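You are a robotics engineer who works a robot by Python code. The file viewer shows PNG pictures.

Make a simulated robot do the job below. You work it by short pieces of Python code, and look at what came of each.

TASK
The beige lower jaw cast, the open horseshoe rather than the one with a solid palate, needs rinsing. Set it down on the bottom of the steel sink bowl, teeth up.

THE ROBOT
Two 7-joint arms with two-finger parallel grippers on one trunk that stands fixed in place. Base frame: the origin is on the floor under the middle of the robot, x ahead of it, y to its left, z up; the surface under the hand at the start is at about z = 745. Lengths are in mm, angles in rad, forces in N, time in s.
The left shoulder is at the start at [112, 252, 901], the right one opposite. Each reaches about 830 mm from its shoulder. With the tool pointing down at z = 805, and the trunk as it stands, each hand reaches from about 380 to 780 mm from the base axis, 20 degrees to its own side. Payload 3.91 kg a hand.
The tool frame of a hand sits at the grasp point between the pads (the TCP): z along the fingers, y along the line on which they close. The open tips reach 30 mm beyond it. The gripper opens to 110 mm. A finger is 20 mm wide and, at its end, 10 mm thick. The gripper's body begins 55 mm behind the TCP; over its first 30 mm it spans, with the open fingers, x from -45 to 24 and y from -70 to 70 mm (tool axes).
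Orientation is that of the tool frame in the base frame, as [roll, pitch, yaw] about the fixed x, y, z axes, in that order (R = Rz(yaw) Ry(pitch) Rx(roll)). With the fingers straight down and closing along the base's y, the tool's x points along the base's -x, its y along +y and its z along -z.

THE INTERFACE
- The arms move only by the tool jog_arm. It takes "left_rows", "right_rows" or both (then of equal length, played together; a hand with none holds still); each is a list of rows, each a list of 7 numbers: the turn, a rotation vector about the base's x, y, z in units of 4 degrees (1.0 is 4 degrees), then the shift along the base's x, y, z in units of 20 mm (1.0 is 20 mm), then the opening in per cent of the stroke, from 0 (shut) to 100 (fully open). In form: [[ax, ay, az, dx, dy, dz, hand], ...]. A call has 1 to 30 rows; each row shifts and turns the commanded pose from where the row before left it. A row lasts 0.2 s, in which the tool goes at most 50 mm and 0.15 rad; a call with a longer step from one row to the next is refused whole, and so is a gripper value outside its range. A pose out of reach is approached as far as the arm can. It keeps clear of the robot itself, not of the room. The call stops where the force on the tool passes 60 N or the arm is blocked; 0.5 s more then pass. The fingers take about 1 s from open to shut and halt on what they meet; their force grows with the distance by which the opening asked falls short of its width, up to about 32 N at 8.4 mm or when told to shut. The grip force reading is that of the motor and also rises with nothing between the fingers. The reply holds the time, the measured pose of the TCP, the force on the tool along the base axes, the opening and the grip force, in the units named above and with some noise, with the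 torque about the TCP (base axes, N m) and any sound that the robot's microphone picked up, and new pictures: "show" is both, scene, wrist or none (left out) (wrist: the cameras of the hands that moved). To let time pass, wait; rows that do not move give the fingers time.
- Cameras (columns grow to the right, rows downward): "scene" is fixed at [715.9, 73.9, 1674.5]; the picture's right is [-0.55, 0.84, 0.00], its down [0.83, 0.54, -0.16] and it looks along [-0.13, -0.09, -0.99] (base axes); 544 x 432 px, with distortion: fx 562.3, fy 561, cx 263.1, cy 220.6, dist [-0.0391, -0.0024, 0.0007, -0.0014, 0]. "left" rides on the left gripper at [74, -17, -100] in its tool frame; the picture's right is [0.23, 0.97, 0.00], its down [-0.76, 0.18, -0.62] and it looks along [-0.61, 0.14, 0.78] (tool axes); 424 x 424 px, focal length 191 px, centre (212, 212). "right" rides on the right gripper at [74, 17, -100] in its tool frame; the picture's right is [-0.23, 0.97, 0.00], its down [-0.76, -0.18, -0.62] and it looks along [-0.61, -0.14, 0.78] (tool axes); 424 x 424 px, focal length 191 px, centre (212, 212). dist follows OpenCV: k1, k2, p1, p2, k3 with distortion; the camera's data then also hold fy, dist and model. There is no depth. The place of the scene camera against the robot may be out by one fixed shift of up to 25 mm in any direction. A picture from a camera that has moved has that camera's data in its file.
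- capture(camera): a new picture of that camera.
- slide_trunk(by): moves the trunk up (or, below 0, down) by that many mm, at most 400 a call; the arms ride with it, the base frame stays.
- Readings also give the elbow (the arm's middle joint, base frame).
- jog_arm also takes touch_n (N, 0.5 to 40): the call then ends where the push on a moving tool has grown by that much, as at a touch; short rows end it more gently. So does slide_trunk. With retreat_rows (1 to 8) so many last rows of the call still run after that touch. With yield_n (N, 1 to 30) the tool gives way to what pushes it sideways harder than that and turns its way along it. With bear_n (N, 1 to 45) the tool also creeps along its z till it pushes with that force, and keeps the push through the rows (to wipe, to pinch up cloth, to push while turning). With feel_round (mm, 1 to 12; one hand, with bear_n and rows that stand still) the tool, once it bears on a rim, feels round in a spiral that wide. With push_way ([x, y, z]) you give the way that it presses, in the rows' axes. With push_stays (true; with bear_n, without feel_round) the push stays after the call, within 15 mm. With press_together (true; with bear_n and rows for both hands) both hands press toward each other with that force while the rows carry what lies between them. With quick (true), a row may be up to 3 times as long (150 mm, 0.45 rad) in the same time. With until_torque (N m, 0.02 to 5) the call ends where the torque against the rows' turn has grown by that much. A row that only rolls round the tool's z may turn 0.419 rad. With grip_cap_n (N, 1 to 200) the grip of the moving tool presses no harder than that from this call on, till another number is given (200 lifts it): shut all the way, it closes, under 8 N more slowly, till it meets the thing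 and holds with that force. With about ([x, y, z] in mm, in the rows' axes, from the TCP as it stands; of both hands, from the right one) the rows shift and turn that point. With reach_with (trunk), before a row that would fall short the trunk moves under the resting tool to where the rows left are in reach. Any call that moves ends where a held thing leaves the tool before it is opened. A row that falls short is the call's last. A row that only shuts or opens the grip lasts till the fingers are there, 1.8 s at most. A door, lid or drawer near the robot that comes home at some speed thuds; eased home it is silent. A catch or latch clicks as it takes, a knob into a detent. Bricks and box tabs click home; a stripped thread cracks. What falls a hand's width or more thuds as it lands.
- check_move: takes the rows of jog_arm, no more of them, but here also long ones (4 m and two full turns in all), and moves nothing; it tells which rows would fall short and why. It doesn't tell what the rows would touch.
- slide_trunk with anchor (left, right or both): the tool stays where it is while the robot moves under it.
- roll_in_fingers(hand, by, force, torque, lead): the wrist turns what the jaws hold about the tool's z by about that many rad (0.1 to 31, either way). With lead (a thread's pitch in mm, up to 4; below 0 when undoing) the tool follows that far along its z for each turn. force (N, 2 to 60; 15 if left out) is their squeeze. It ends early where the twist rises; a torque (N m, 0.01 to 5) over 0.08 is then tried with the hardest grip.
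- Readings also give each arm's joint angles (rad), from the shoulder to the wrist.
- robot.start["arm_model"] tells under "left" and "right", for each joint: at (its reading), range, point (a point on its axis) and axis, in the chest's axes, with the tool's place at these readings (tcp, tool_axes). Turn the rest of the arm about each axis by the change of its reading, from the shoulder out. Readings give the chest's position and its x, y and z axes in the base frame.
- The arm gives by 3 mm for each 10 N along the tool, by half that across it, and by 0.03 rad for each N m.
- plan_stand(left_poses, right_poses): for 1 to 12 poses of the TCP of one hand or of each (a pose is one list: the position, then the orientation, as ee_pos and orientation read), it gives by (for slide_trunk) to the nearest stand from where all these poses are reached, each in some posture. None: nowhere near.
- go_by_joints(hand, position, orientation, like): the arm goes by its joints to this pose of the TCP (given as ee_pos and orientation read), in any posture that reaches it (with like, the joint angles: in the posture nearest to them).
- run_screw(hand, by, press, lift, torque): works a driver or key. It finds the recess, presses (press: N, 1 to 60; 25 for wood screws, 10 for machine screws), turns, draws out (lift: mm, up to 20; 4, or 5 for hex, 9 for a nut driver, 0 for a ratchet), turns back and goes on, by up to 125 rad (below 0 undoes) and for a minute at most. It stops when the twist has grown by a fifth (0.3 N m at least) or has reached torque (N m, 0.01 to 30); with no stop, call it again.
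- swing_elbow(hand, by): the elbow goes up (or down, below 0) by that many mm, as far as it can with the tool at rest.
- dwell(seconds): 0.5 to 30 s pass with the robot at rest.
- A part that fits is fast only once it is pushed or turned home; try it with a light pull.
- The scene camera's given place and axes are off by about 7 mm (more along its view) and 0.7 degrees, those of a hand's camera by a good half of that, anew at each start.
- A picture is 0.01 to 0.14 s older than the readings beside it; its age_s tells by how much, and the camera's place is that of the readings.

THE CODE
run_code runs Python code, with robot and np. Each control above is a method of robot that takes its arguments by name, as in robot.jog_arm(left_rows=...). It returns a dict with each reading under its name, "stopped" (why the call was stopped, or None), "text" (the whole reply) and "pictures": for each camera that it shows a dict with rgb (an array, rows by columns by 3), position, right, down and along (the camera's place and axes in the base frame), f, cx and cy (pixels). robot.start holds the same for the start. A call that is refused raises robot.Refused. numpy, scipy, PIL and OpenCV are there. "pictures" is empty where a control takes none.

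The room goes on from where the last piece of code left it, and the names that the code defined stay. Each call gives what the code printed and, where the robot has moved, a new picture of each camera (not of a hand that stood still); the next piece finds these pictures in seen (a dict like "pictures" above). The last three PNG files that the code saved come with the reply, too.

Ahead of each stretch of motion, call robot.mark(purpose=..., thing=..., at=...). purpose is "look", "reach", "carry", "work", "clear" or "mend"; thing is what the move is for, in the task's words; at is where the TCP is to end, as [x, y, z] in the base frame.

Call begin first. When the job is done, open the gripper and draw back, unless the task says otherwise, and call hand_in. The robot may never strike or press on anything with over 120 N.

Request:
begin()

```text
The code runs in /workdir/runs/start0.
time: 0.0
left_ee_pos: [549.9, 235.8, 983.1]
left_orientation: [3.141, 0.002, 3.142]
left_wrist_force: [-0.3, -0.2, 0.0]
left_torque: [0.0, 0.0, 0.0]
left_opening: 109.9
left_grip_force: 0.2
left_joint angles: [2.761, 0.667, -1.443, 1.47, -1.215, 2.011, -2.232]
left_elbow: [355.8, 433.6, 1031.8]
right_ee_pos: [475.3, -149.9, 1032.0]
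right_orientation: [-3.142, -0.001, 3.141]
right_wrist_force: [-0.2, -0.1, -0.6]
right_torque: [0.01, -0.02, 0.0]
right_opening: 110.0
right_grip_force: 0.0
right_joint angles: [2.894, 0.532, -1.4, 1.569, -1.0, 2.011, -1.927]
right_elbow: [355.2, -393.3, 1079.5]
trunk travel left (down, up): [-163.0, 351.0]
chest position: [96.9, 0.7, 913.0]
chest axes: [[0.753, 0.0, -0.658], [0.0, 1.0, 0.0], [0.658, 0.0, 0.753]]
at 0 s; pictures: scene, right, left
```

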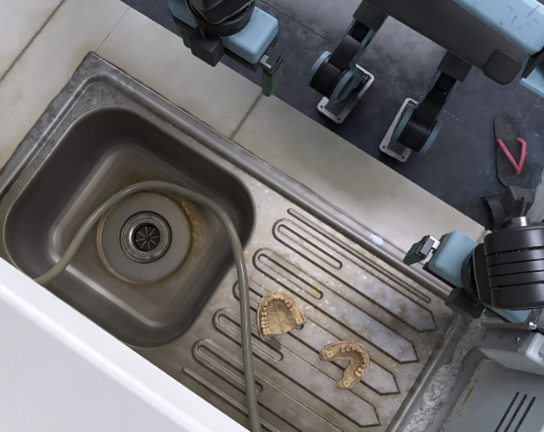

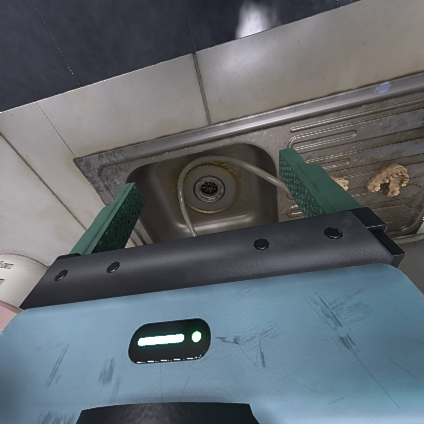

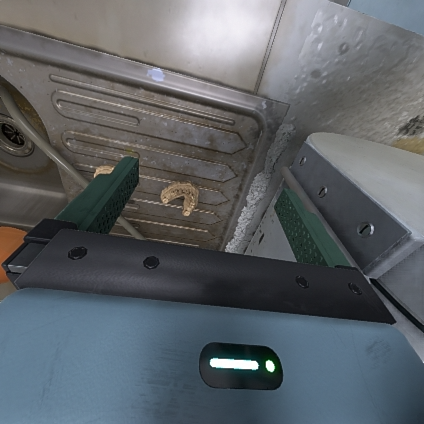

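```python
from PIL import Image
import cv2
S=robot.start
print(S.keys())
for k,p in S['pictures'].items():
    print(k,{a:b for a,b in p.items() if a!='rgb'})
print(S['arm_model'])
def zoom(p,box,s,name):
    im=Image.fromarray(p['rgb']).crop(box)
    im=im.resize((int(im.width*s),int(im.height*s)),Image.BICUBIC); im.save(name)
P=S['pictures']
zoom(P['scene'],(230,260,400,420),6,'a.png')
zoom(P['scene'],(0,80,300,380),3.4,'b.png')
zoom(P['left'],(130,150,240,250),8,'c.png')
```

```text
dict_keys(['stopped', 'text', 'time', 'left_ee_pos', 'left_orientation', 'left_wrist_force', 'left_torque', 'left_opening', 'left_grip_force', 'left_joint angles', 'left_elbow', 'right_ee_pos', 'right_orientation', 'right_wrist_force', 'right_torque', 'right_opening', 'right_grip_force', 'right_joint angles', 'right_elbow', 'trunk travel left (down, up)', 'chest position', 'chest axes', 'pictures', 'arm_model'])
scene {'position': array([ 715.9,   73.9, 1674.5]), 'right': array([-0.5474,  0.8368,  0.    ]), 'down': array([ 0.8261,  0.5404, -0.1594]), 'along': array([-0.1334, -0.0873, -0.9872]), 'f': 562.3, 'cx': 263.1, 'cy': 220.6, 'fy': 561.0, 'dist': array([-0.0391, -0.0024,  0.0007, -0.0014,  0.    ]), 'model': 'radial', 'age_s': 0.103}
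right {'position': array([ 403. , -131.8, 1132.7]), 'right': array([0.2273, 0.9738, 0.0024]), 'down': array([ 0.7606, -0.1792,  0.6239]), 'along': array([ 0.608 , -0.1399, -0.7815]), 'f': 190.8, 'cx': 212.0, 'cy': 212.0, 'age_s': 0.102}
left {'position': array([ 475.5,  219.4, 1082.8]), 'right': array([-0.2285,  0.9736, -0.0011]), 'down': array([0.7601, 0.1791, 0.6247]), 'along': array([ 0.6084,  0.142 , -0.7808]), 'f': 190.8, 'cx': 212.0, 'cy': 212.0, 'age_s': 0.105}
{'left': {'at': [2.76181, 0.66619, -1.44304, 1.47009, -1.2144, 2.00992, -2.23297], 'range': [[-1.15192, 2.96706], [-0.40143, 2.56563], [-2.56563, 2.56563], [0.03491, 2.51327], [-2.86234, 2.86234], [-2.00713, 2.00713], [-3.00197, 3.00197]], 'point': [[20.0, 182.0, 0.0], [20.0, 252.0, 0.0], [49.1, 313.7, 72.9], [120.3, 434.3, 261.5], [142.2, 384.9, 348.9], [170.9, 235.9, 492.4], [207.2, 235.8, 451.1]], 'axis': [[0.0, -1.0, 0.0], [-0.9288, 0.0, 0.3707], [-0.2914, -0.618, -0.7302], [0.9504, -0.1002, -0.2945], [-0.1376, 0.7136, -0.6869], [0.593, 0.6148, 0.52], [-0.6596, 0.0005, 0.7517]], 'slides': [False, False, False, False, False, False, False], 'tcp': [296.2, 235.8, 349.6], 'tool_axes': [[-0.7517, 0.0001, -0.6596], [0.0004, 1.0, -0.0003], [0.6596, -0.0005, -0.7517]]}, 'right': {'at': [2.89341, 0.53233, -1.39923, 1.5694, -1.00007, 2.00992, -1.92667], 'range': [[-1.15192, 2.96706], [-0.40143, 2.56563], [-2.56563, 2.56563], [0.03491, 2.51327], [-2.86234, 2.86234], [-2.00713, 2.00713], [-3.00197, 3.00197]], 'point': [[20.0, -182.0, 0.0], [20.0, -252.0, 0.0], [41.1, -302.7, 83.4], [89.2, -395.4, 293.8], [91.3, -327.3, 370.7], [82.5, -150.1, 481.0], [118.7, -150.1, 439.6]], 'axis': [[0.0, -1.0, 0.0], [0.9694, 0.0, -0.2456], [0.2116, -0.5075, 0.8353], [-0.9764, -0.1471, 0.158], [-0.0424, 0.8483, 0.5278], [-0.7056, 0.3486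, -0.6169], [0.6582, 0.0001, -0.7528]], 'slides': [False, False, False, False, False, False, False], 'tcp': [207.5, -150.1, 337.9], 'tool_axes': [[-0.7528, 0.0003, -0.6582], [0.0001, 1.0, 0.0003], [0.6582, 0.0001, -0.7528]]}}
at 0 s; pictures: a.png, b.png, c.png
```

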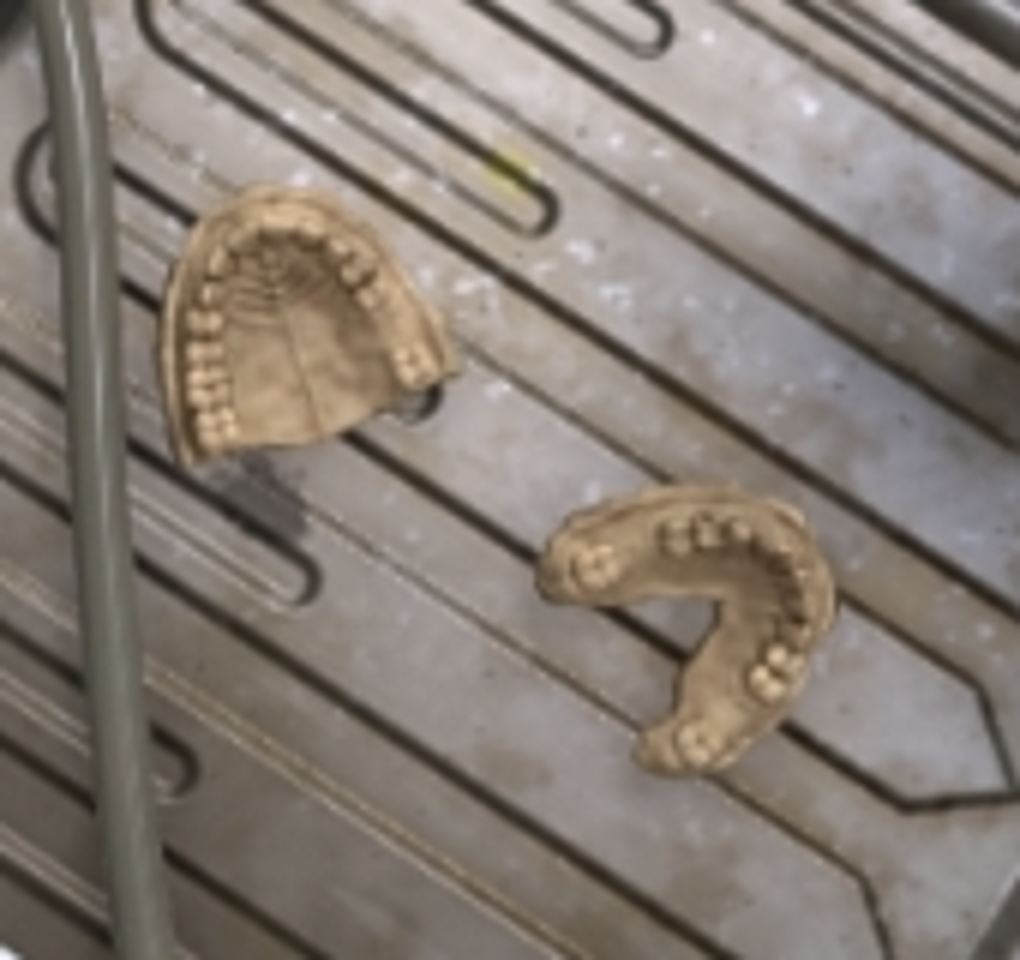

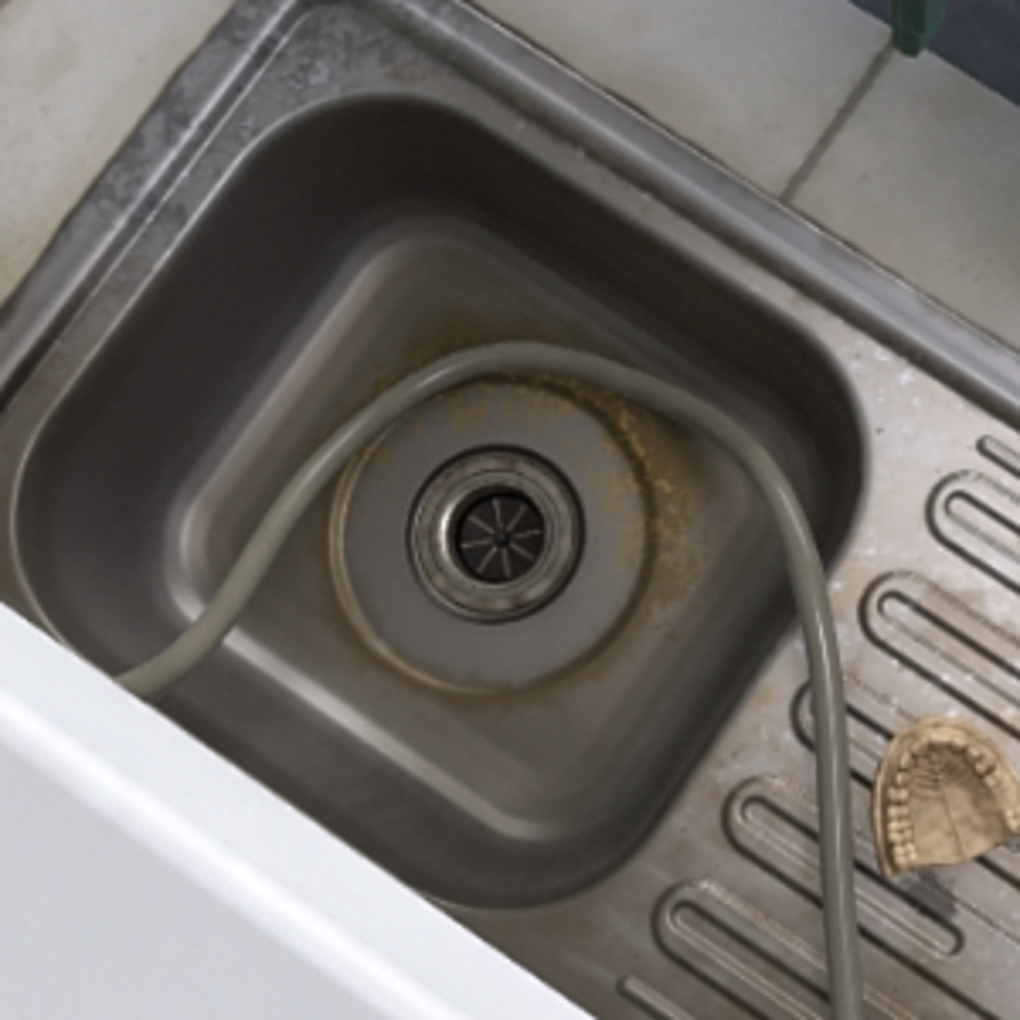

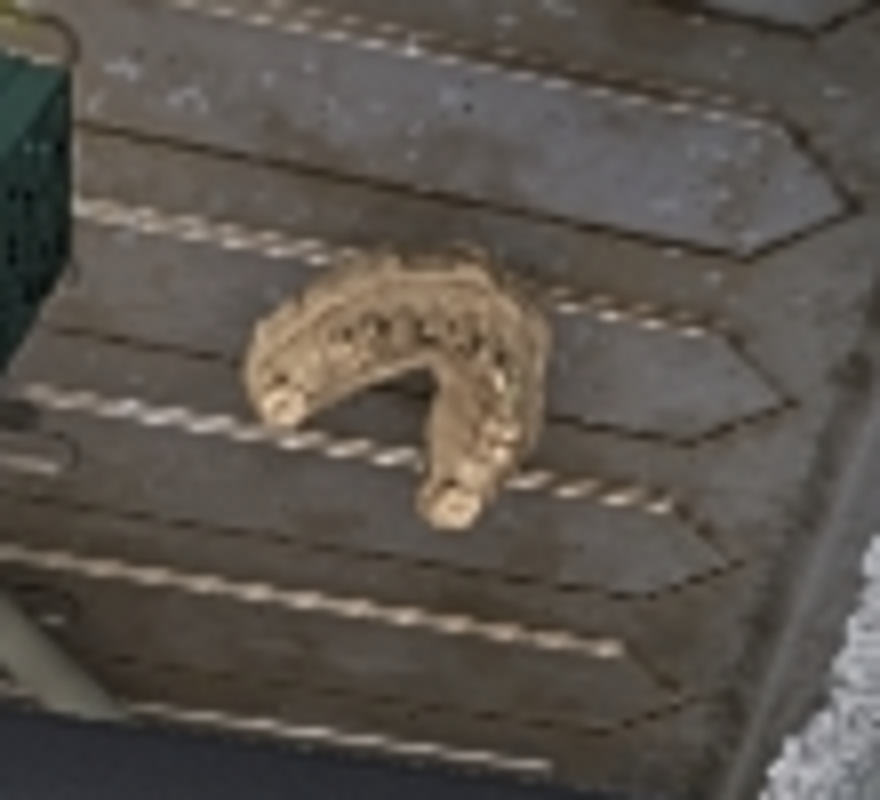

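```python
def ray(p,uv):
    u,v=uv
    if 'dist' in p:
        K=np.array([[p['f'],0,p['cx']],[0,p['fy'],p['cy']],[0,0,1]])
        x,y=cv2.undistortPoints(np.array([[[u,v]]],float),K,np.array(p['dist'])).ravel()
    else:
        x,y=(u-p['cx'])/p['f'],(v-p['cy'])/p['f']
    d=x*np.array(p['right'])+y*np.array(p['down'])+np.array(p['along'])
    return np.array(p['position'],float),d/np.linalg.norm(d)
def onz(p,uv,z):
    o,d=ray(p,uv); return o+d*(z-o[2])/d[2]
def proj(p,X):
    X=np.atleast_2d(np.array(X,float))-p['position']
    c=np.stack([X@p['right'],X@p['down'],X@p['along']],1)
    if 'dist' in p:
        K=np.array([[p['f'],0,p['cx']],[0,p['fy'],p['cy']],[0,0,1]])
        return cv2.projectPoints(c,np.zeros(3),np.zeros(3),K,np.array(p['dist']))[0].reshape(-1,2)
    return np.stack([p['cx']+p['f']*c[:,0]/c[:,2],p['cy']+p['f']*c[:,1]/c[:,2]],1)
def tri(obs):
    A=np.zeros((3,3));b=np.zeros(3);R=[]
    for p,uv in obs:
        o,d=ray(p,uv);M=np.eye(3)-np.outer(d,d);A+=M;b+=M@o;R.append((o,M))
    X=np.linalg.solve(A,b)
    return X.round(1),[round(float(np.linalg.norm(M@(X-o))),1) for o,M in R]
def avgcap(c,n=6):
    ps=[robot.capture(camera=c)['pictures'][c] for i in range(n)]
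    p=dict(ps[0]); p['rgb']=np.mean([q['rgb'].astype(float) for q in ps],0).round().astype(np.uint8)
    for k in ('position','right','down','along'): p[k]=np.mean([q[k] for q in ps],0)
    return p
P0={c:avgcap(c) for c in ('scene','left','right')}
def zoom(p,box,s,name,grid=10,gam=1.0,pts=None):
    a=(255*(p['rgb']/255.)**gam).astype(np.uint8)
    im=Image.fromarray(a).crop(box)
    im=np.array(im.resize((int(im.width*s),int(im.height*s)),Image.BICUBIC))
    for u in range((box[0]//grid+1)*grid,box[2],grid):
        x=int((u-box[0]+.5)*s); cv2.line(im,(x,0),(x,8),(255,255,0),1); cv2.putText(im,str(u),(x-12,20),0,.35,(255,255,0),1)
    for v in range((box[1]//grid+1)*grid,box[3],grid):
        y=int((v-box[1]+.5)*s); cv2.line(im,(0,y),(8,y),(255,255,0),1); cv2.putText(im,str(v),(10,y+4),0,.35,(255,255,0),1)
    if pts is not None:
        for u,v in pts:
            if abs(u)<2000 and abs(v)<2000: cv2.circle(im,(int((u-box[0]+.5)*s),int((v-box[1]+.5)*s)),2,(255,0,0),-1)
    Image.fromarray(im).save(name)
zoom(P0['right'],(110,110,310,260),5.5,'a.png',gam=.8)
zoom(P0['right'],(280,70,424,240),6,'b.png',gam=.8)
zoom(P0['left'],(0,20,300,270),3.8,'c.png',gam=.8)
```

```text
at 0 s; pictures: a.png, b.png, c.png
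```

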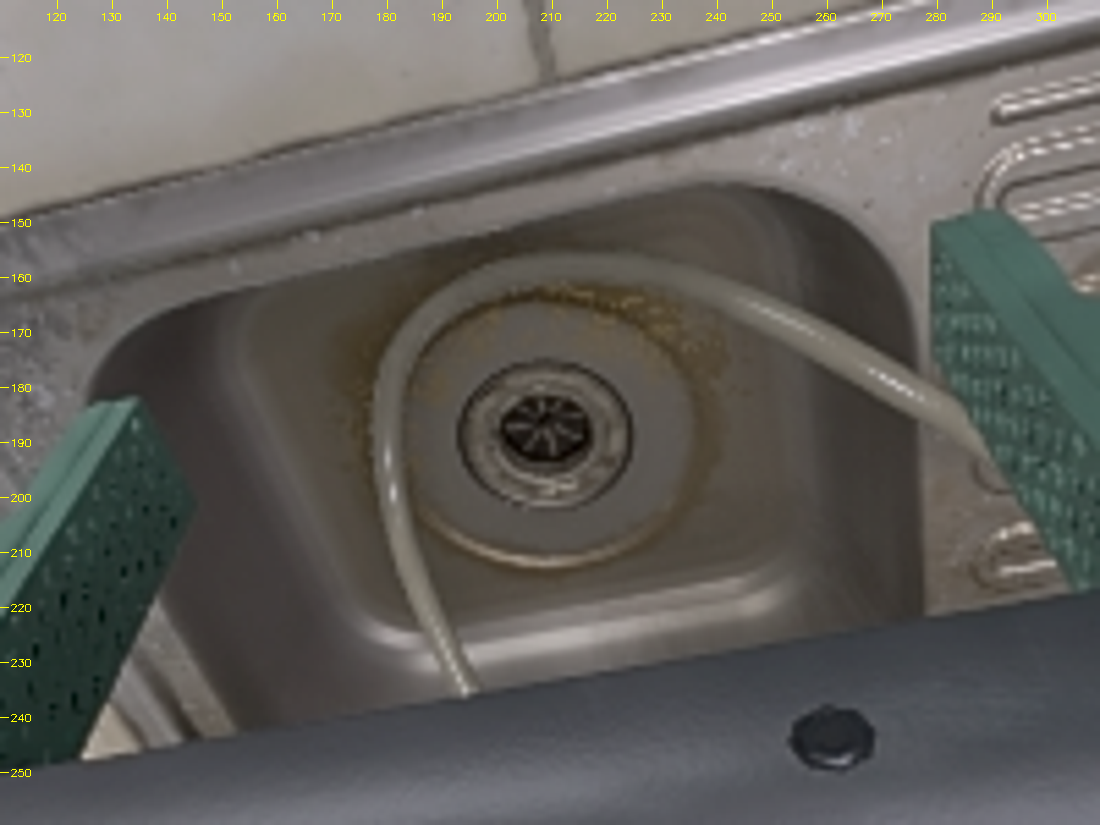

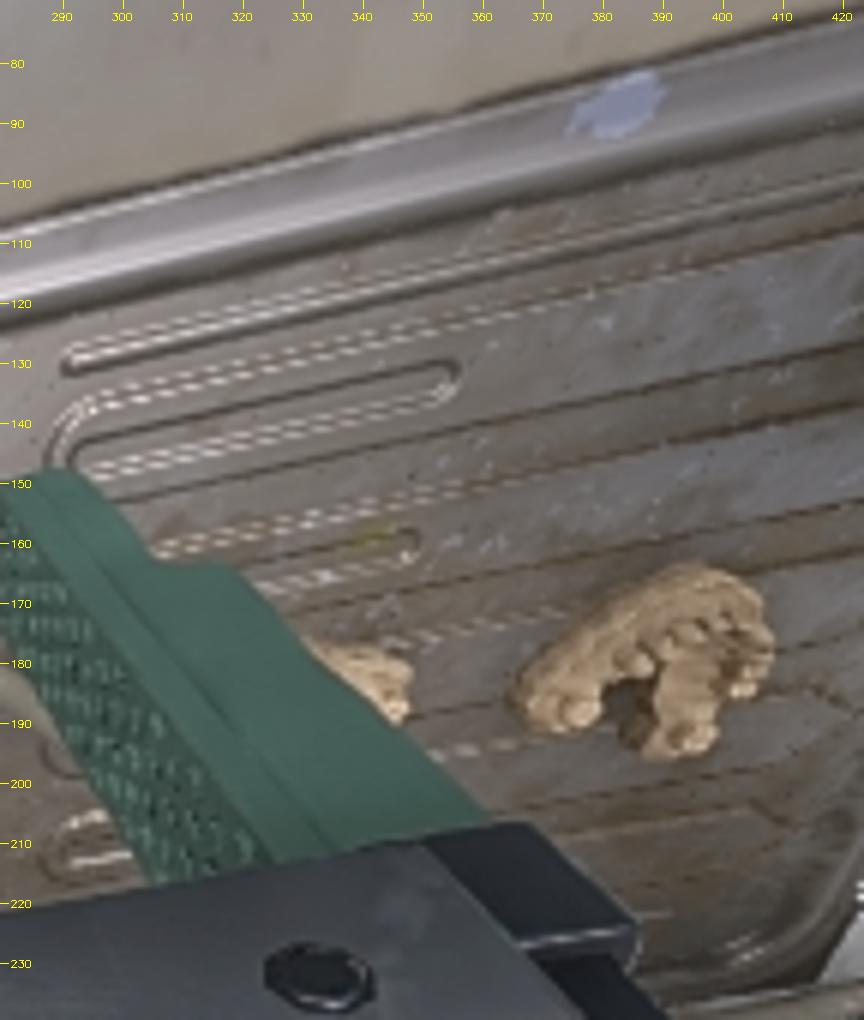

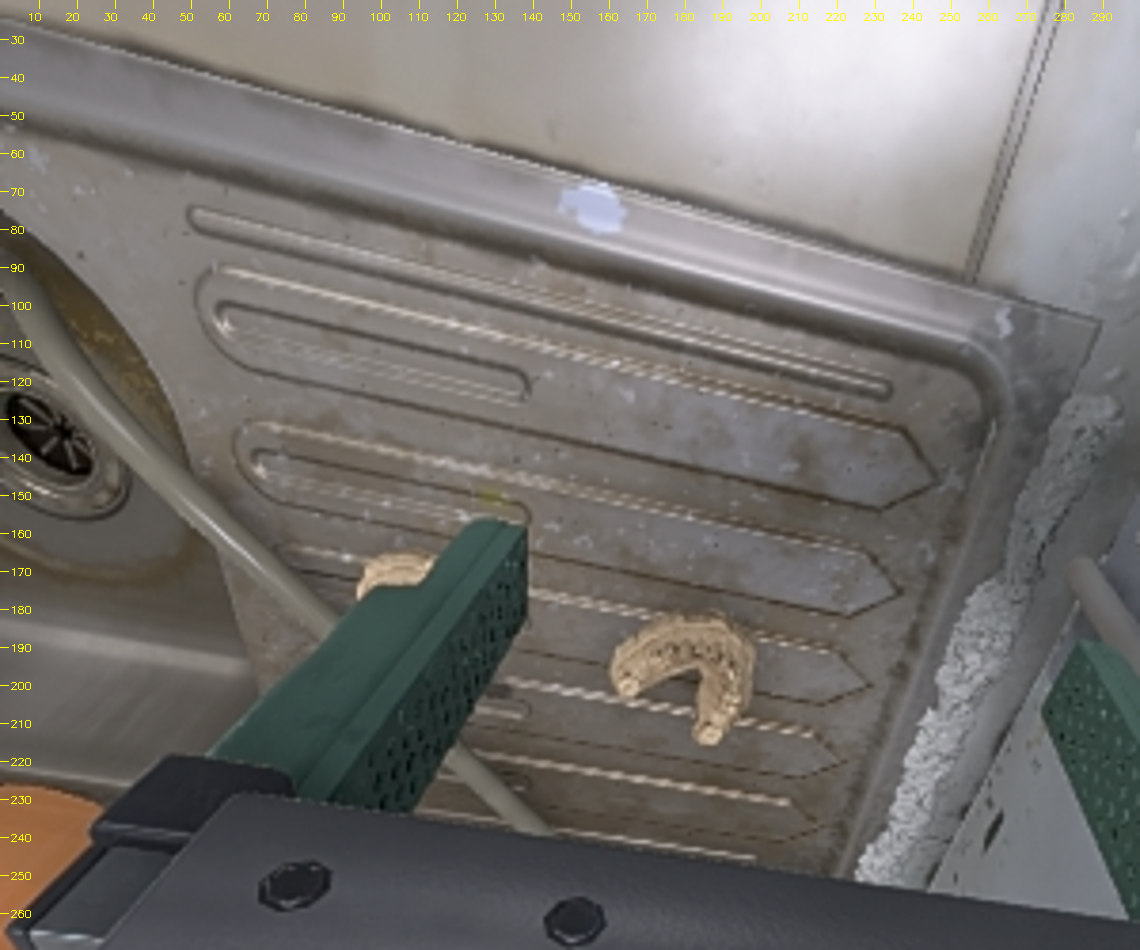

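```python
zoom(P0['scene'],(230,190,470,432),4.4,'a.png',gam=.8)
zoom(P0['scene'],(0,0,544,432),2.2,'b.png',grid=20,gam=.7)
zoom(P0['left'],(0,0,424,424),2.5,'c.png',grid=20,gam=.8)
```

```text
at 0 s; pictures: a.png, b.png, c.png
```

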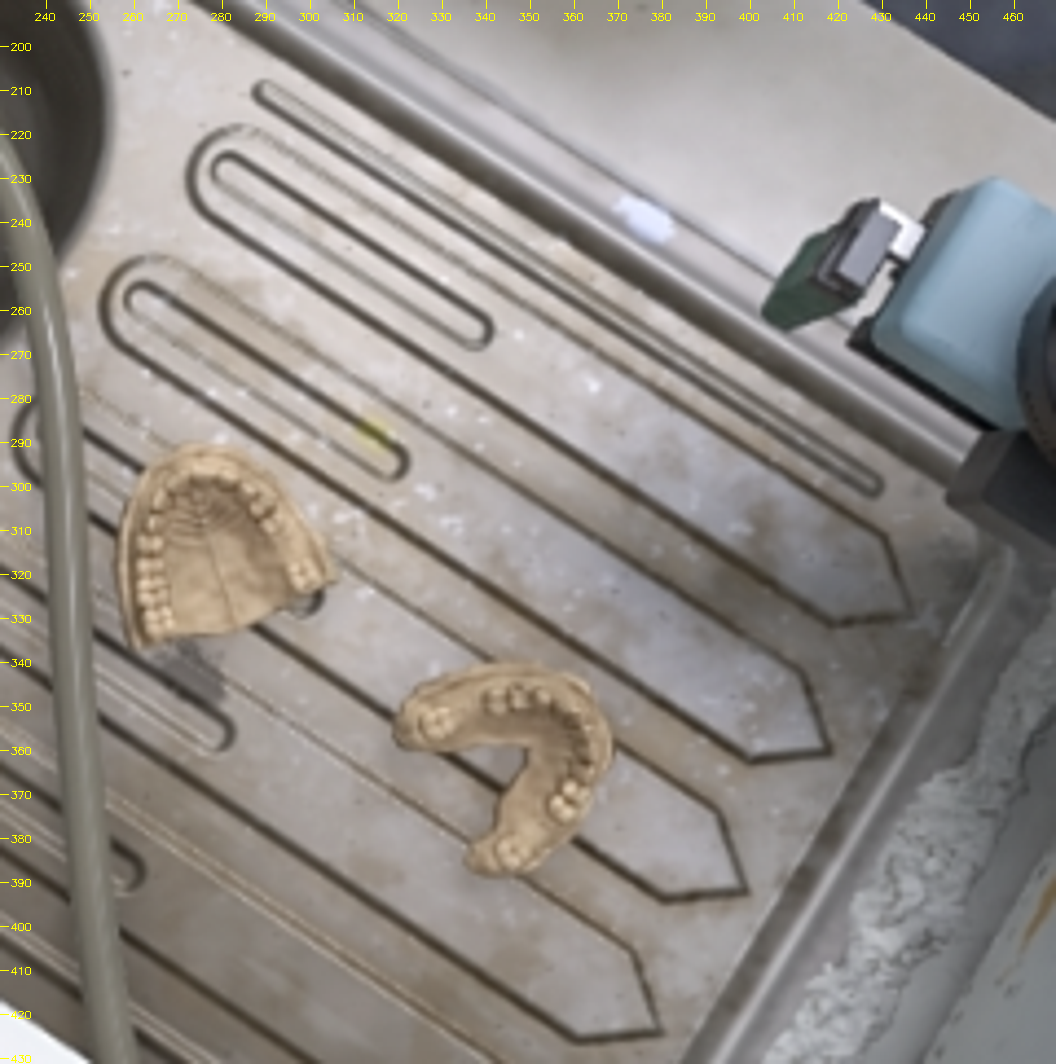

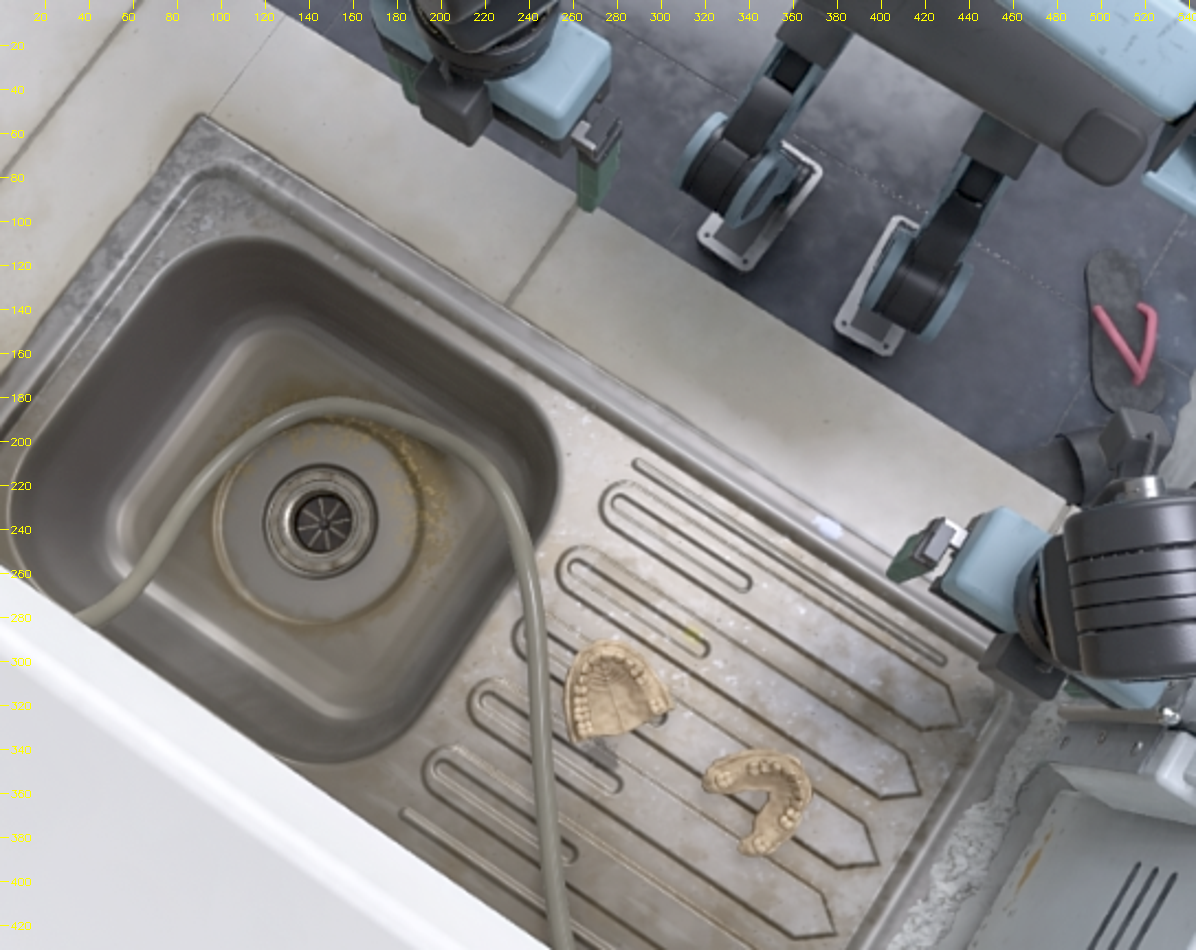

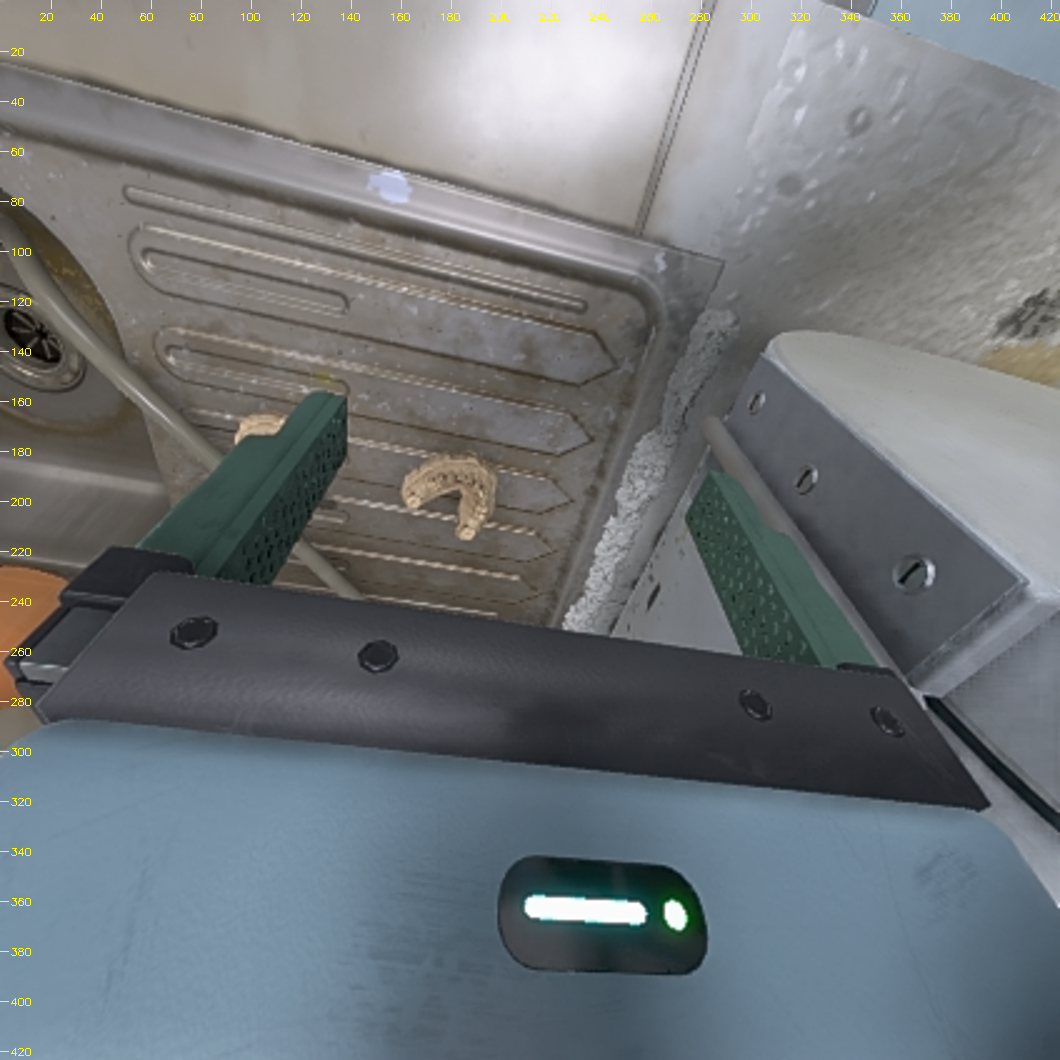

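```python
s,l,r=P0['scene'],P0['left'],P0['right']
LM={
'drain':dict(s=(147.2,237.5),l=(14.5,133.5),r=(209,187.5)),
'blue':dict(s=(376,239.5),l=(156,74.3),r=(382.5,87)),
'yellow':dict(s=(314.3,288),l=(129,150.3),r=(341.5,159)),
'groove1end':dict(s=(341,266),l=(139,122),r=(356,132.3)),
'ribstart':dict(s=(287.5,209.3),l=(49.5,76),r=(290,130)),
'molarA':dict(s=(328.5,353.7),l=(165,200),r=(376,188)),
'molarB':dict(s=(346,383.5),l=(186.2,213),r=(396,192.5)),
'tip1':dict(s=(436.3,329),l=(246.3,146)),
'tip2':dict(s=(418.3,360.3),l=(236.8,175.3)),
'tip3':dict(s=(399.3,392),l=(229,199.8)),
'ribend':dict(s=(429.7,301),l=(234.3,122.3)),
'corner':dict(s=(92,51.5),r=(74,158.5)),
'grout':dict(s=(230.5,138.5),r=(209.3,124.3)),
}
C={'s':s,'l':l,'r':r}
for n,o in LM.items():
    print(n,tri([(C[k],v) for k,v in o.items()]), tri([(C[k],v) for k,v in o.items() if k!='s']) if len(o)==3 else '')
zoom(P0['right'],(0,0,424,424),2.5,'c.png',grid=20,gam=.8)
```

```text
drain (array([ 717. , -203.2,  607. ]), [14.9, 6.4, 10.4]) (array([ 718.2, -213.6,  603.1]), [3.2, 3.2])
blue (array([510.3, 154. , 739.7]), [13.7, 10.5, 5.3]) (array([507.8, 144.9, 744.6]), [2.6, 2.6])
yellow (array([635.7, 110.8, 738.3]), [13.5, 9.8, 6.1]) (array([632.2, 102.5, 742.3]), [3.1, 3.1])
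groove1end (array([581.6, 128.5, 738.9]), [13.4, 9.5, 6.1]) (array([579.6, 120.1, 741.8]), [2.8, 2.8])
ribstart (array([547.5,   1.4, 739.9]), [14.0, 8.4, 8.1]) (array([545.5,  -6.8, 741.3]), [2.8, 2.8])
molarA (array([714.6, 185.8, 761. ]), [11.8, 9.3, 5.0]) (array([710.1, 177.6, 765.6]), [3.3, 3.3])
molarB (array([738.8, 233.8, 761. ]), [11.6, 10.0, 4.5]) (array([732. , 224.1, 767.7]), [3.3, 3.3])
tip1 (array([583.8, 319.8, 731.7]), [10.3, 10.3]) 
tip2 (array([643.9, 320.1, 735. ]), [10.0, 10.0]) 
tip3 (array([704. , 320.2, 737.6]), [9.2, 9.2]) 
ribend (array([549.8, 285. , 739.2]), [10.8, 10.8]) 
corner (array([ 497.5, -434.4,  753.4]), [10.2, 10.2]) 
grout (array([ 498.1, -149.4,  719.2]), [10.5, 10.5])
at 0 s; pictures: c.png
```

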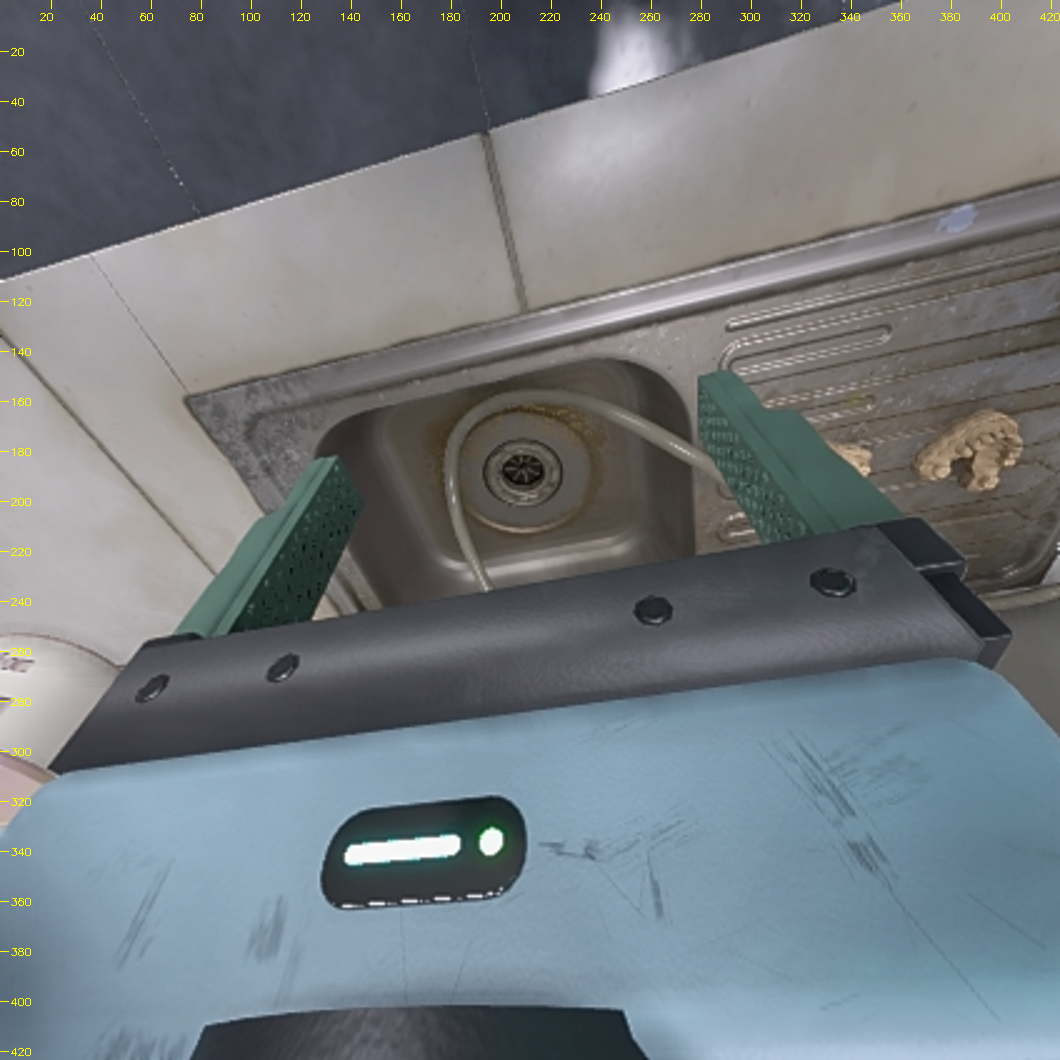

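```python
from scipy.optimize import least_squares
from scipy.spatial.transform import Rotation as Rot
LM['edgegrout']=dict(s=(263,93),r=(193.5,52.3))
LM['dot']=dict(s=(258.3,206),l=(21,86.8))
def adj(p,x):
    q=dict(p); B=np.stack([p['right'],p['down'],p['along']],1)
    U,_,Vt=np.linalg.svd(B);B=U@Vt
    B2=B@Rot.from_rotvec(x[3:6]).as_matrix()
    q['position']=p['position']+B@x[:3]; q['right'],q['down'],q['along']=B2.T
    return q
names=list(LM)
X0=np.array([tri([(C[k],v) for k,v in LM[n].items()])[0] for n in names])
flat=['yellow','groove1end','ribstart','tip1','tip2','tip3','ribend','dot']
def res(x):
    cs={k:adj(C[k],x[6*i:6*i+6]) for i,k in enumerate('slr')}
    X=x[18:].reshape(-1,3); R=[]
    for n,Xi in zip(names,X):
        for k,v in LM[n].items(): R+=list((proj(cs[k],Xi)[0]-v)/0.6)
    R+=list(x[:3]/14)+list(x[3:6]/.009)+list(x[6:9]/2.5)+list(x[9:12]/.005)+list(x[12:15]/2.5)+list(x[15:18]/.005)
    zz=np.array([X[names.index(n),2] for n in flat]); R+=list((zz-zz.mean())/1.5)
    zz=np.array([X[names.index(n),2] for n in ('corner','grout','edgegrout')]); R+=list((zz-zz.mean())/1.)+[(zz.mean()-744)/4]
    return np.array(R)
sol=least_squares(res,np.r_[np.zeros(18),X0.ravel()],x_scale='jac')
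print(sol.cost,sol.x[:18].round(4))
for n,X in zip(names,sol.x[18:].reshape(-1,3)): print(n,X.round(1))
sa,la,ra=[adj(C[k],sol.x[6*i:6*i+6]) for i,k in enumerate('slr')]
print('tips in scene',proj(sa,[[549.9+10,235.8-55,953],[549.9-10,235.8-55,953],[549.9+10,235.8-65,953],[475.3+10,-149.9+55,1002],[475.3+10,-149.9+65,1002]]))
# hose
hs=np.array([(125,690),(190,650),(232,598),(272,530),(320,465),(380,412),(450,372),(520,356),(590,368),(670,398),(740,445),(785,510),(812,590),(828,690),(835,800),(843,950)])/3.4+(0,80)-.5
hr=np.array([(467,692),(432,625),(402,550),(388,470),(390,390),(410,335),(455,293),(520,270),(590,266),(670,278),(750,308),(830,350),(900,392),(960,428)])/5.5+(110,110)-.5
hl=np.array([(0,270),(35,320),(65,375),(120,440),(200,515),(270,580),(325,635),(470,760),(530,822)])/3.8+(0,20)-.5
def dens(a): 
    return np.concatenate([np.linspace(a[i],a[i+1],40) for i in range(len(a)-1)])
for uv in hs:
    out=[]
    for cam,h in((ra,dens(hr)),(la,dens(hl))):
        zs=np.arange(590,900,1.); Xs=np.array([onz(sa,uv,z) for z in zs]); pp=proj(cam,Xs)
        d=np.min(np.linalg.norm(pp[:,None]-h[None],axis=2),1); i=d.argmin(); ok=zs[d<1]
        out.append((Xs[i].round(),round(d[i],1),(ok.min(),ok.max()) if len(ok) else None))
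    print(uv.round(),out)
print('rim')
for uv in [(115,106.5),(160,125),(235,170),(255,215),(243,250),(190,328),(150,346),(122,341),(20,270),(3,235),(15,200),(72,125)]: print(uv,onz(sa,uv,740).round())
print('floor')
for uv in [(125,150),(105,160),(57,235),(65,260),(150,322),(170,315),(218,240),(210,205),(97,237),(192,237),(145,283),(145,190),(120,237),(172,237)]: print(uv,onz(sa,uv,610).round())
```

```text
13.869948463584677 [-1.35008e+01 -7.74630e+00 -1.10920e+00  8.70000e-03 -1.30000e-03
 -6.80000e-03  4.73400e-01 -1.24970e+00 -6.38800e-01  1.80000e-03
  1.00000e-04  3.50000e-03  6.56800e-01  1.24890e+00  5.11500e-01
 -2.60000e-03  1.70000e-03  2.50000e-03]
drain [ 715.9 -210.5  606.3]
blue [507.7 145.6 746.8]
yellow [632.  103.2 743.4]
groove1end [578.4 120.7 744. ]
ribstart [545.2  -5.9 742.7]
molarA [709.1 177.3 767.6]
molarB [732.3 224.5 768.6]
tip1 [577.5 307.  742.8]
tip2 [636.9 308.2 742.8]
tip3 [696.7 308.8 742.9]
ribend [544.5 274.3 743. ]
corner [ 498.3 -453.7  743.7]
grout [ 497.1 -156.5  744.1]
edgegrout [ 391.7 -155.9  742.8]
dot [568.6 -50.3 743.4]
tips in scene [[409.26045821 266.36866828]
 [417.18454265 253.55578746]
 [402.68384009 262.11562628]
 [263.5001665   94.36981816]
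 [270.07686487  98.48365429]]
[ 36. 282.] [(array([ 907., -342.,  590.]), np.float64(3.7), None), (array([ 907., -342.,  590.]), np.float64(61.9), None)]
[ 55. 271.] [(array([ 858., -301.,  658.]), np.float64(0.1), (np.float64(590.0), np.float64(671.0))), (array([ 868., -325.,  590.]), np.float64(54.0), None)]
[ 68. 255.] [(array([ 819., -283.,  705.]), np.float64(0.4), (np.float64(672.0), np.float64(709.0))), (array([ 831., -323.,  590.]), np.float64(50.0), None)]
[ 80. 235.] [(array([ 786., -327.,  591.]), np.float64(0.0), (np.float64(590.0), np.float64(752.0))), (array([ 786., -327.,  590.]), np.float64(47.4), None)]
[ 94. 216.] [(array([ 737., -267.,  758.]), np.float64(0.0), (np.float64(632.0), np.float64(793.0))), (array([ 740., -327.,  590.]), np.float64(46.1), None)]
[111. 201.] [(array([ 697., -297.,  646.]), np.float64(0.1), (np.float64(632.0), np.float64(667.0))), (array([ 695., -316.,  590.]), np.float64(40.0), None)]
[132. 189.] [(array([ 656., -283.,  631.]), np.float64(0.0), (np.float64(623.0), np.float64(640.0))), (array([ 654., -296.,  590.]), np.float64(34.0), None)]
[152. 184.] [(array([ 626., -256.,  628.]), np.float64(0.1), (np.float64(622.0), np.float64(633.0))), (array([ 623., -268.,  590.]), np.float64(28.0), None)]
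[173. 188.] [(array([ 611., -218.,  632.]), np.float64(0.1), (np.float64(627.0), np.float64(637.0))), (array([ 606., -230.,  590.]), np.float64(17.0), None)]
[197. 197.] [(array([ 603., -165.,  658.]), np.float64(0.1), (np.float64(653.0), np.float64(663.0))), (array([ 602., -167.,  652.]), np.float64(5.8), None)]
[217. 210.] [(array([ 609., -111.,  704.]), np.float64(0.1), (np.float64(697.0), np.float64(710.0))), (array([ 609., -110.,  707.]), np.float64(0.1), (np.float64(705.0), np.float64(709.0)))]
[230. 230.] [(array([628., -67., 743.]), np.float64(0.1), (np.float64(735.0), np.float64(750.0))), (array([628., -67., 745.]), np.float64(0.2), (np.float64(743.0), np.float64(747.0)))]
[238. 253.] [(array([654., -32., 761.]), np.float64(0.1), (np.float64(752.0), np.float64(768.0))), (array([654., -32., 758.]), np.float64(0.1), (np.float64(756.0), np.float64(760.0)))]
[243. 282.] [(array([689.,  -1., 718.]), np.float64(4.0), None), (array([690.,   1., 761.]), np.float64(0.1), (np.float64(759.0), np.float64(763.0)))]
[245. 315.] [(array([733.,  30., 645.]), np.float64(7.7), None), (array([731.,  33., 759.]), np.float64(0.5), (np.float64(757.0), np.float64(761.0)))]
[247. 359.] [(array([800.,  78., 590.]), np.float64(15.4), None), (array([788.,  75., 751.]), np.float64(0.6), (np.float64(748.0), np.float64(753.0)))]
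rim
(115, 106.5) [ 558. -360.  740.]
(160, 125) [ 542. -274.  740.]
(235, 170) [ 537. -119.  740.]
(255, 215) [584. -47. 740.]
(243, 250) [644. -30. 740.]
(190, 328) [799. -31. 740.]
(150, 346) [860. -69. 740.]
(122, 341) [ 879. -111.  740.]
(20, 270) [ 879. -323.  740.]
(3, 235) [ 848. -383.  740.]
(15, 200) [ 789. -404.  740.]
(72, 125) [ 627. -403.  740.]
floor
(125, 150) [ 598. -347.  610.]
(105, 160) [ 637. -368.  610.]
(57, 235) [ 808. -357.  610.]
(65, 260) [ 839. -315.  610.]
(150, 322) [ 843. -112.  610.]
(170, 315) [812. -88. 610.]
(218, 240) [645. -93. 610.]
(210, 205) [ 597. -145.  610.]
(97, 237) [ 769. -290.  610.]
(192, 237) [ 668. -138.  610.]
(145, 283) [ 789. -162.  610.]
(145, 190) [ 642. -267.  610.]
(120, 237) [ 744. -253.  610.]
(172, 237) [ 689. -170.  610.]
at 0 s; pictures: none, as the robot has not moved
```

```python
def Rtool(az,tilt,roll=0):
    # az: heading (deg) in which the fingers lean; roll about tool z
    R0=np.diag([-1.,1,-1])
    return Rot.from_euler('z',az,degrees=True).as_matrix()@Rot.from_euler('y',-tilt,degrees=True).as_matrix()@R0@Rot.from_euler('z',roll,degrees=True).as_matrix()
def pose(p,R): return [float(v) for v in p]+[float(v) for v in Rot.from_matrix(R).as_euler('xyz')]
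print(Rtool(0,30)[:,2])
o=robot.plan_stand(left_poses=[pose((705,205,770),Rtool(0,0))]);print(o)
for hand in ('left','right'):
  for nm,p in (('cast',(700,208,770)),('sinkfar',(775,-130,640)),('sinkmid',(720,-125,640))):
    sh=np.array([112,252 if hand=='left' else -252]); az=np.degrees(np.arctan2(p[1]-sh[1],p[0]-sh[0]))
    out=[]
    for t in (0,10,20,30,40,50):
        o=robot.plan_stand(**{hand+'_poses':[pose(p,Rtool(az,t))]}); out.append((t,o.get('by')))
    print(hand,nm,round(az),out)
```

```text
[ 0.5        0.        -0.8660254]
{'stopped': None, 'text': 'by: -100.0', 'by': -100.0, 'pictures': {}}
left cast -4 [(0, -100.0), (10, -100.0), (20, -100.0), (30, 0.0), (40, 0.0), (50, 0.0)]
left sinkfar -30 [(0, None), (10, None), (20, None), (30, None), (40, None), (50, -100.0)]
left sinkmid -32 [(0, None), (10, None), (20, None), (30, -100.0), (40, -100.0), (50, -100.0)]
right cast 38 [(0, None), (10, None), (20, None), (30, None), (40, None), (50, None)]
right sinkfar 10 [(0, None), (10, None), (20, -100.0), (30, -100.0), (40, -100.0), (50, -100.0)]
right sinkmid 12 [(0, -100.0), (10, -100.0), (20, -100.0), (30, -100.0), (40, 0.0), (50, 0.0)]
at 0 s; pictures: scene
```

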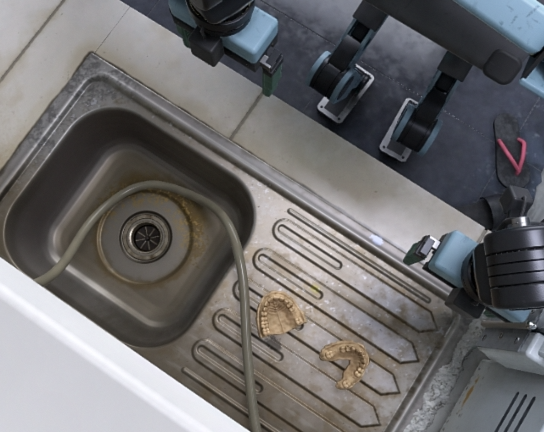

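```python
def ortho(p,z,x0,x1,y0,y1,s=6,grid=10,gam=.8):
    # up = +x, left = +y
    xs=np.arange(x1,x0,-1/s); ys=np.arange(y1,y0,-1/s)
    Y,X=np.meshgrid(ys,xs); pts=np.stack([X.ravel(),Y.ravel(),np.full(X.size,z)],1)
    d=pts-p['position']; c=np.stack([d@p['right'],d@p['down'],d@p['along']],1); a=c[:,0]/c[:,2]; b=c[:,1]/c[:,2]
    if 'dist' in p:
        k1,k2,p1,p2,k3=p['dist']; r2=a*a+b*b; f=1+k1*r2+k2*r2*r2
        a,b=a*f+2*p1*a*b+p2*(r2+2*a*a),b*f+p1*(r2+2*b*b)+2*p2*a*b
    u=(p['cx']+p['f']*a).reshape(X.shape).astype(np.float32); v=(p['cy']+p.get('fy',p['f'])*b).reshape(X.shape).astype(np.float32)
    im=cv2.remap((255*(p['rgb']/255.)**gam).astype(np.uint8),u,v,cv2.INTER_CUBIC)
    for y in range((y0//grid+1)*grid,y1,grid):
        c=int((y1-y)*s); cv2.line(im,(c,0),(c,8),(255,255,0),1); cv2.putText(im,str(y),(c-12,20),0,.35,(255,255,0),1)
        for x in range((x0//grid+1)*grid,x1,grid): cv2.circle(im,(c,int((x1-x)*s)),1,(0,255,255),-1)
    for x in range((x0//grid+1)*grid,x1,grid):
        c=int((x1-x)*s); cv2.line(im,(0,c),(8,c),(255,255,0),1); cv2.putText(im,str(x),(10,c+4),0,.35,(255,255,0),1)
    return im
Image.fromarray(ortho(sa,756,645,765,145,265,s=8)).save('a.png')
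Image.fromarray(np.hstack([ortho(la,756,645,765,145,265,s=5),ortho(ra,756,645,765,145,265,s=5)])).save('b.png')
Image.fromarray(ortho(sa,612,520,900,-420,0,s=2.5,grid=20,gam=.6)).save('c.png')
for z in (900,1100,1200,1300,1400): print(z,onz(sa,(0,258),z).round(),onz(sa,(250,431),z).round())
```

```text
900 [ 854. -291.  900.] [852. 127. 900.]
1100 [ 819. -201. 1100.] [ 817.  110. 1100.]
1200 [ 801. -156. 1200.] [ 800.  101. 1200.]
1300 [ 784. -111. 1300.] [ 783.   92. 1300.]
1400 [ 766.  -66. 1400.] [ 765.   83. 1400.]
at 0 s; pictures: a.png, b.png, c.png
```

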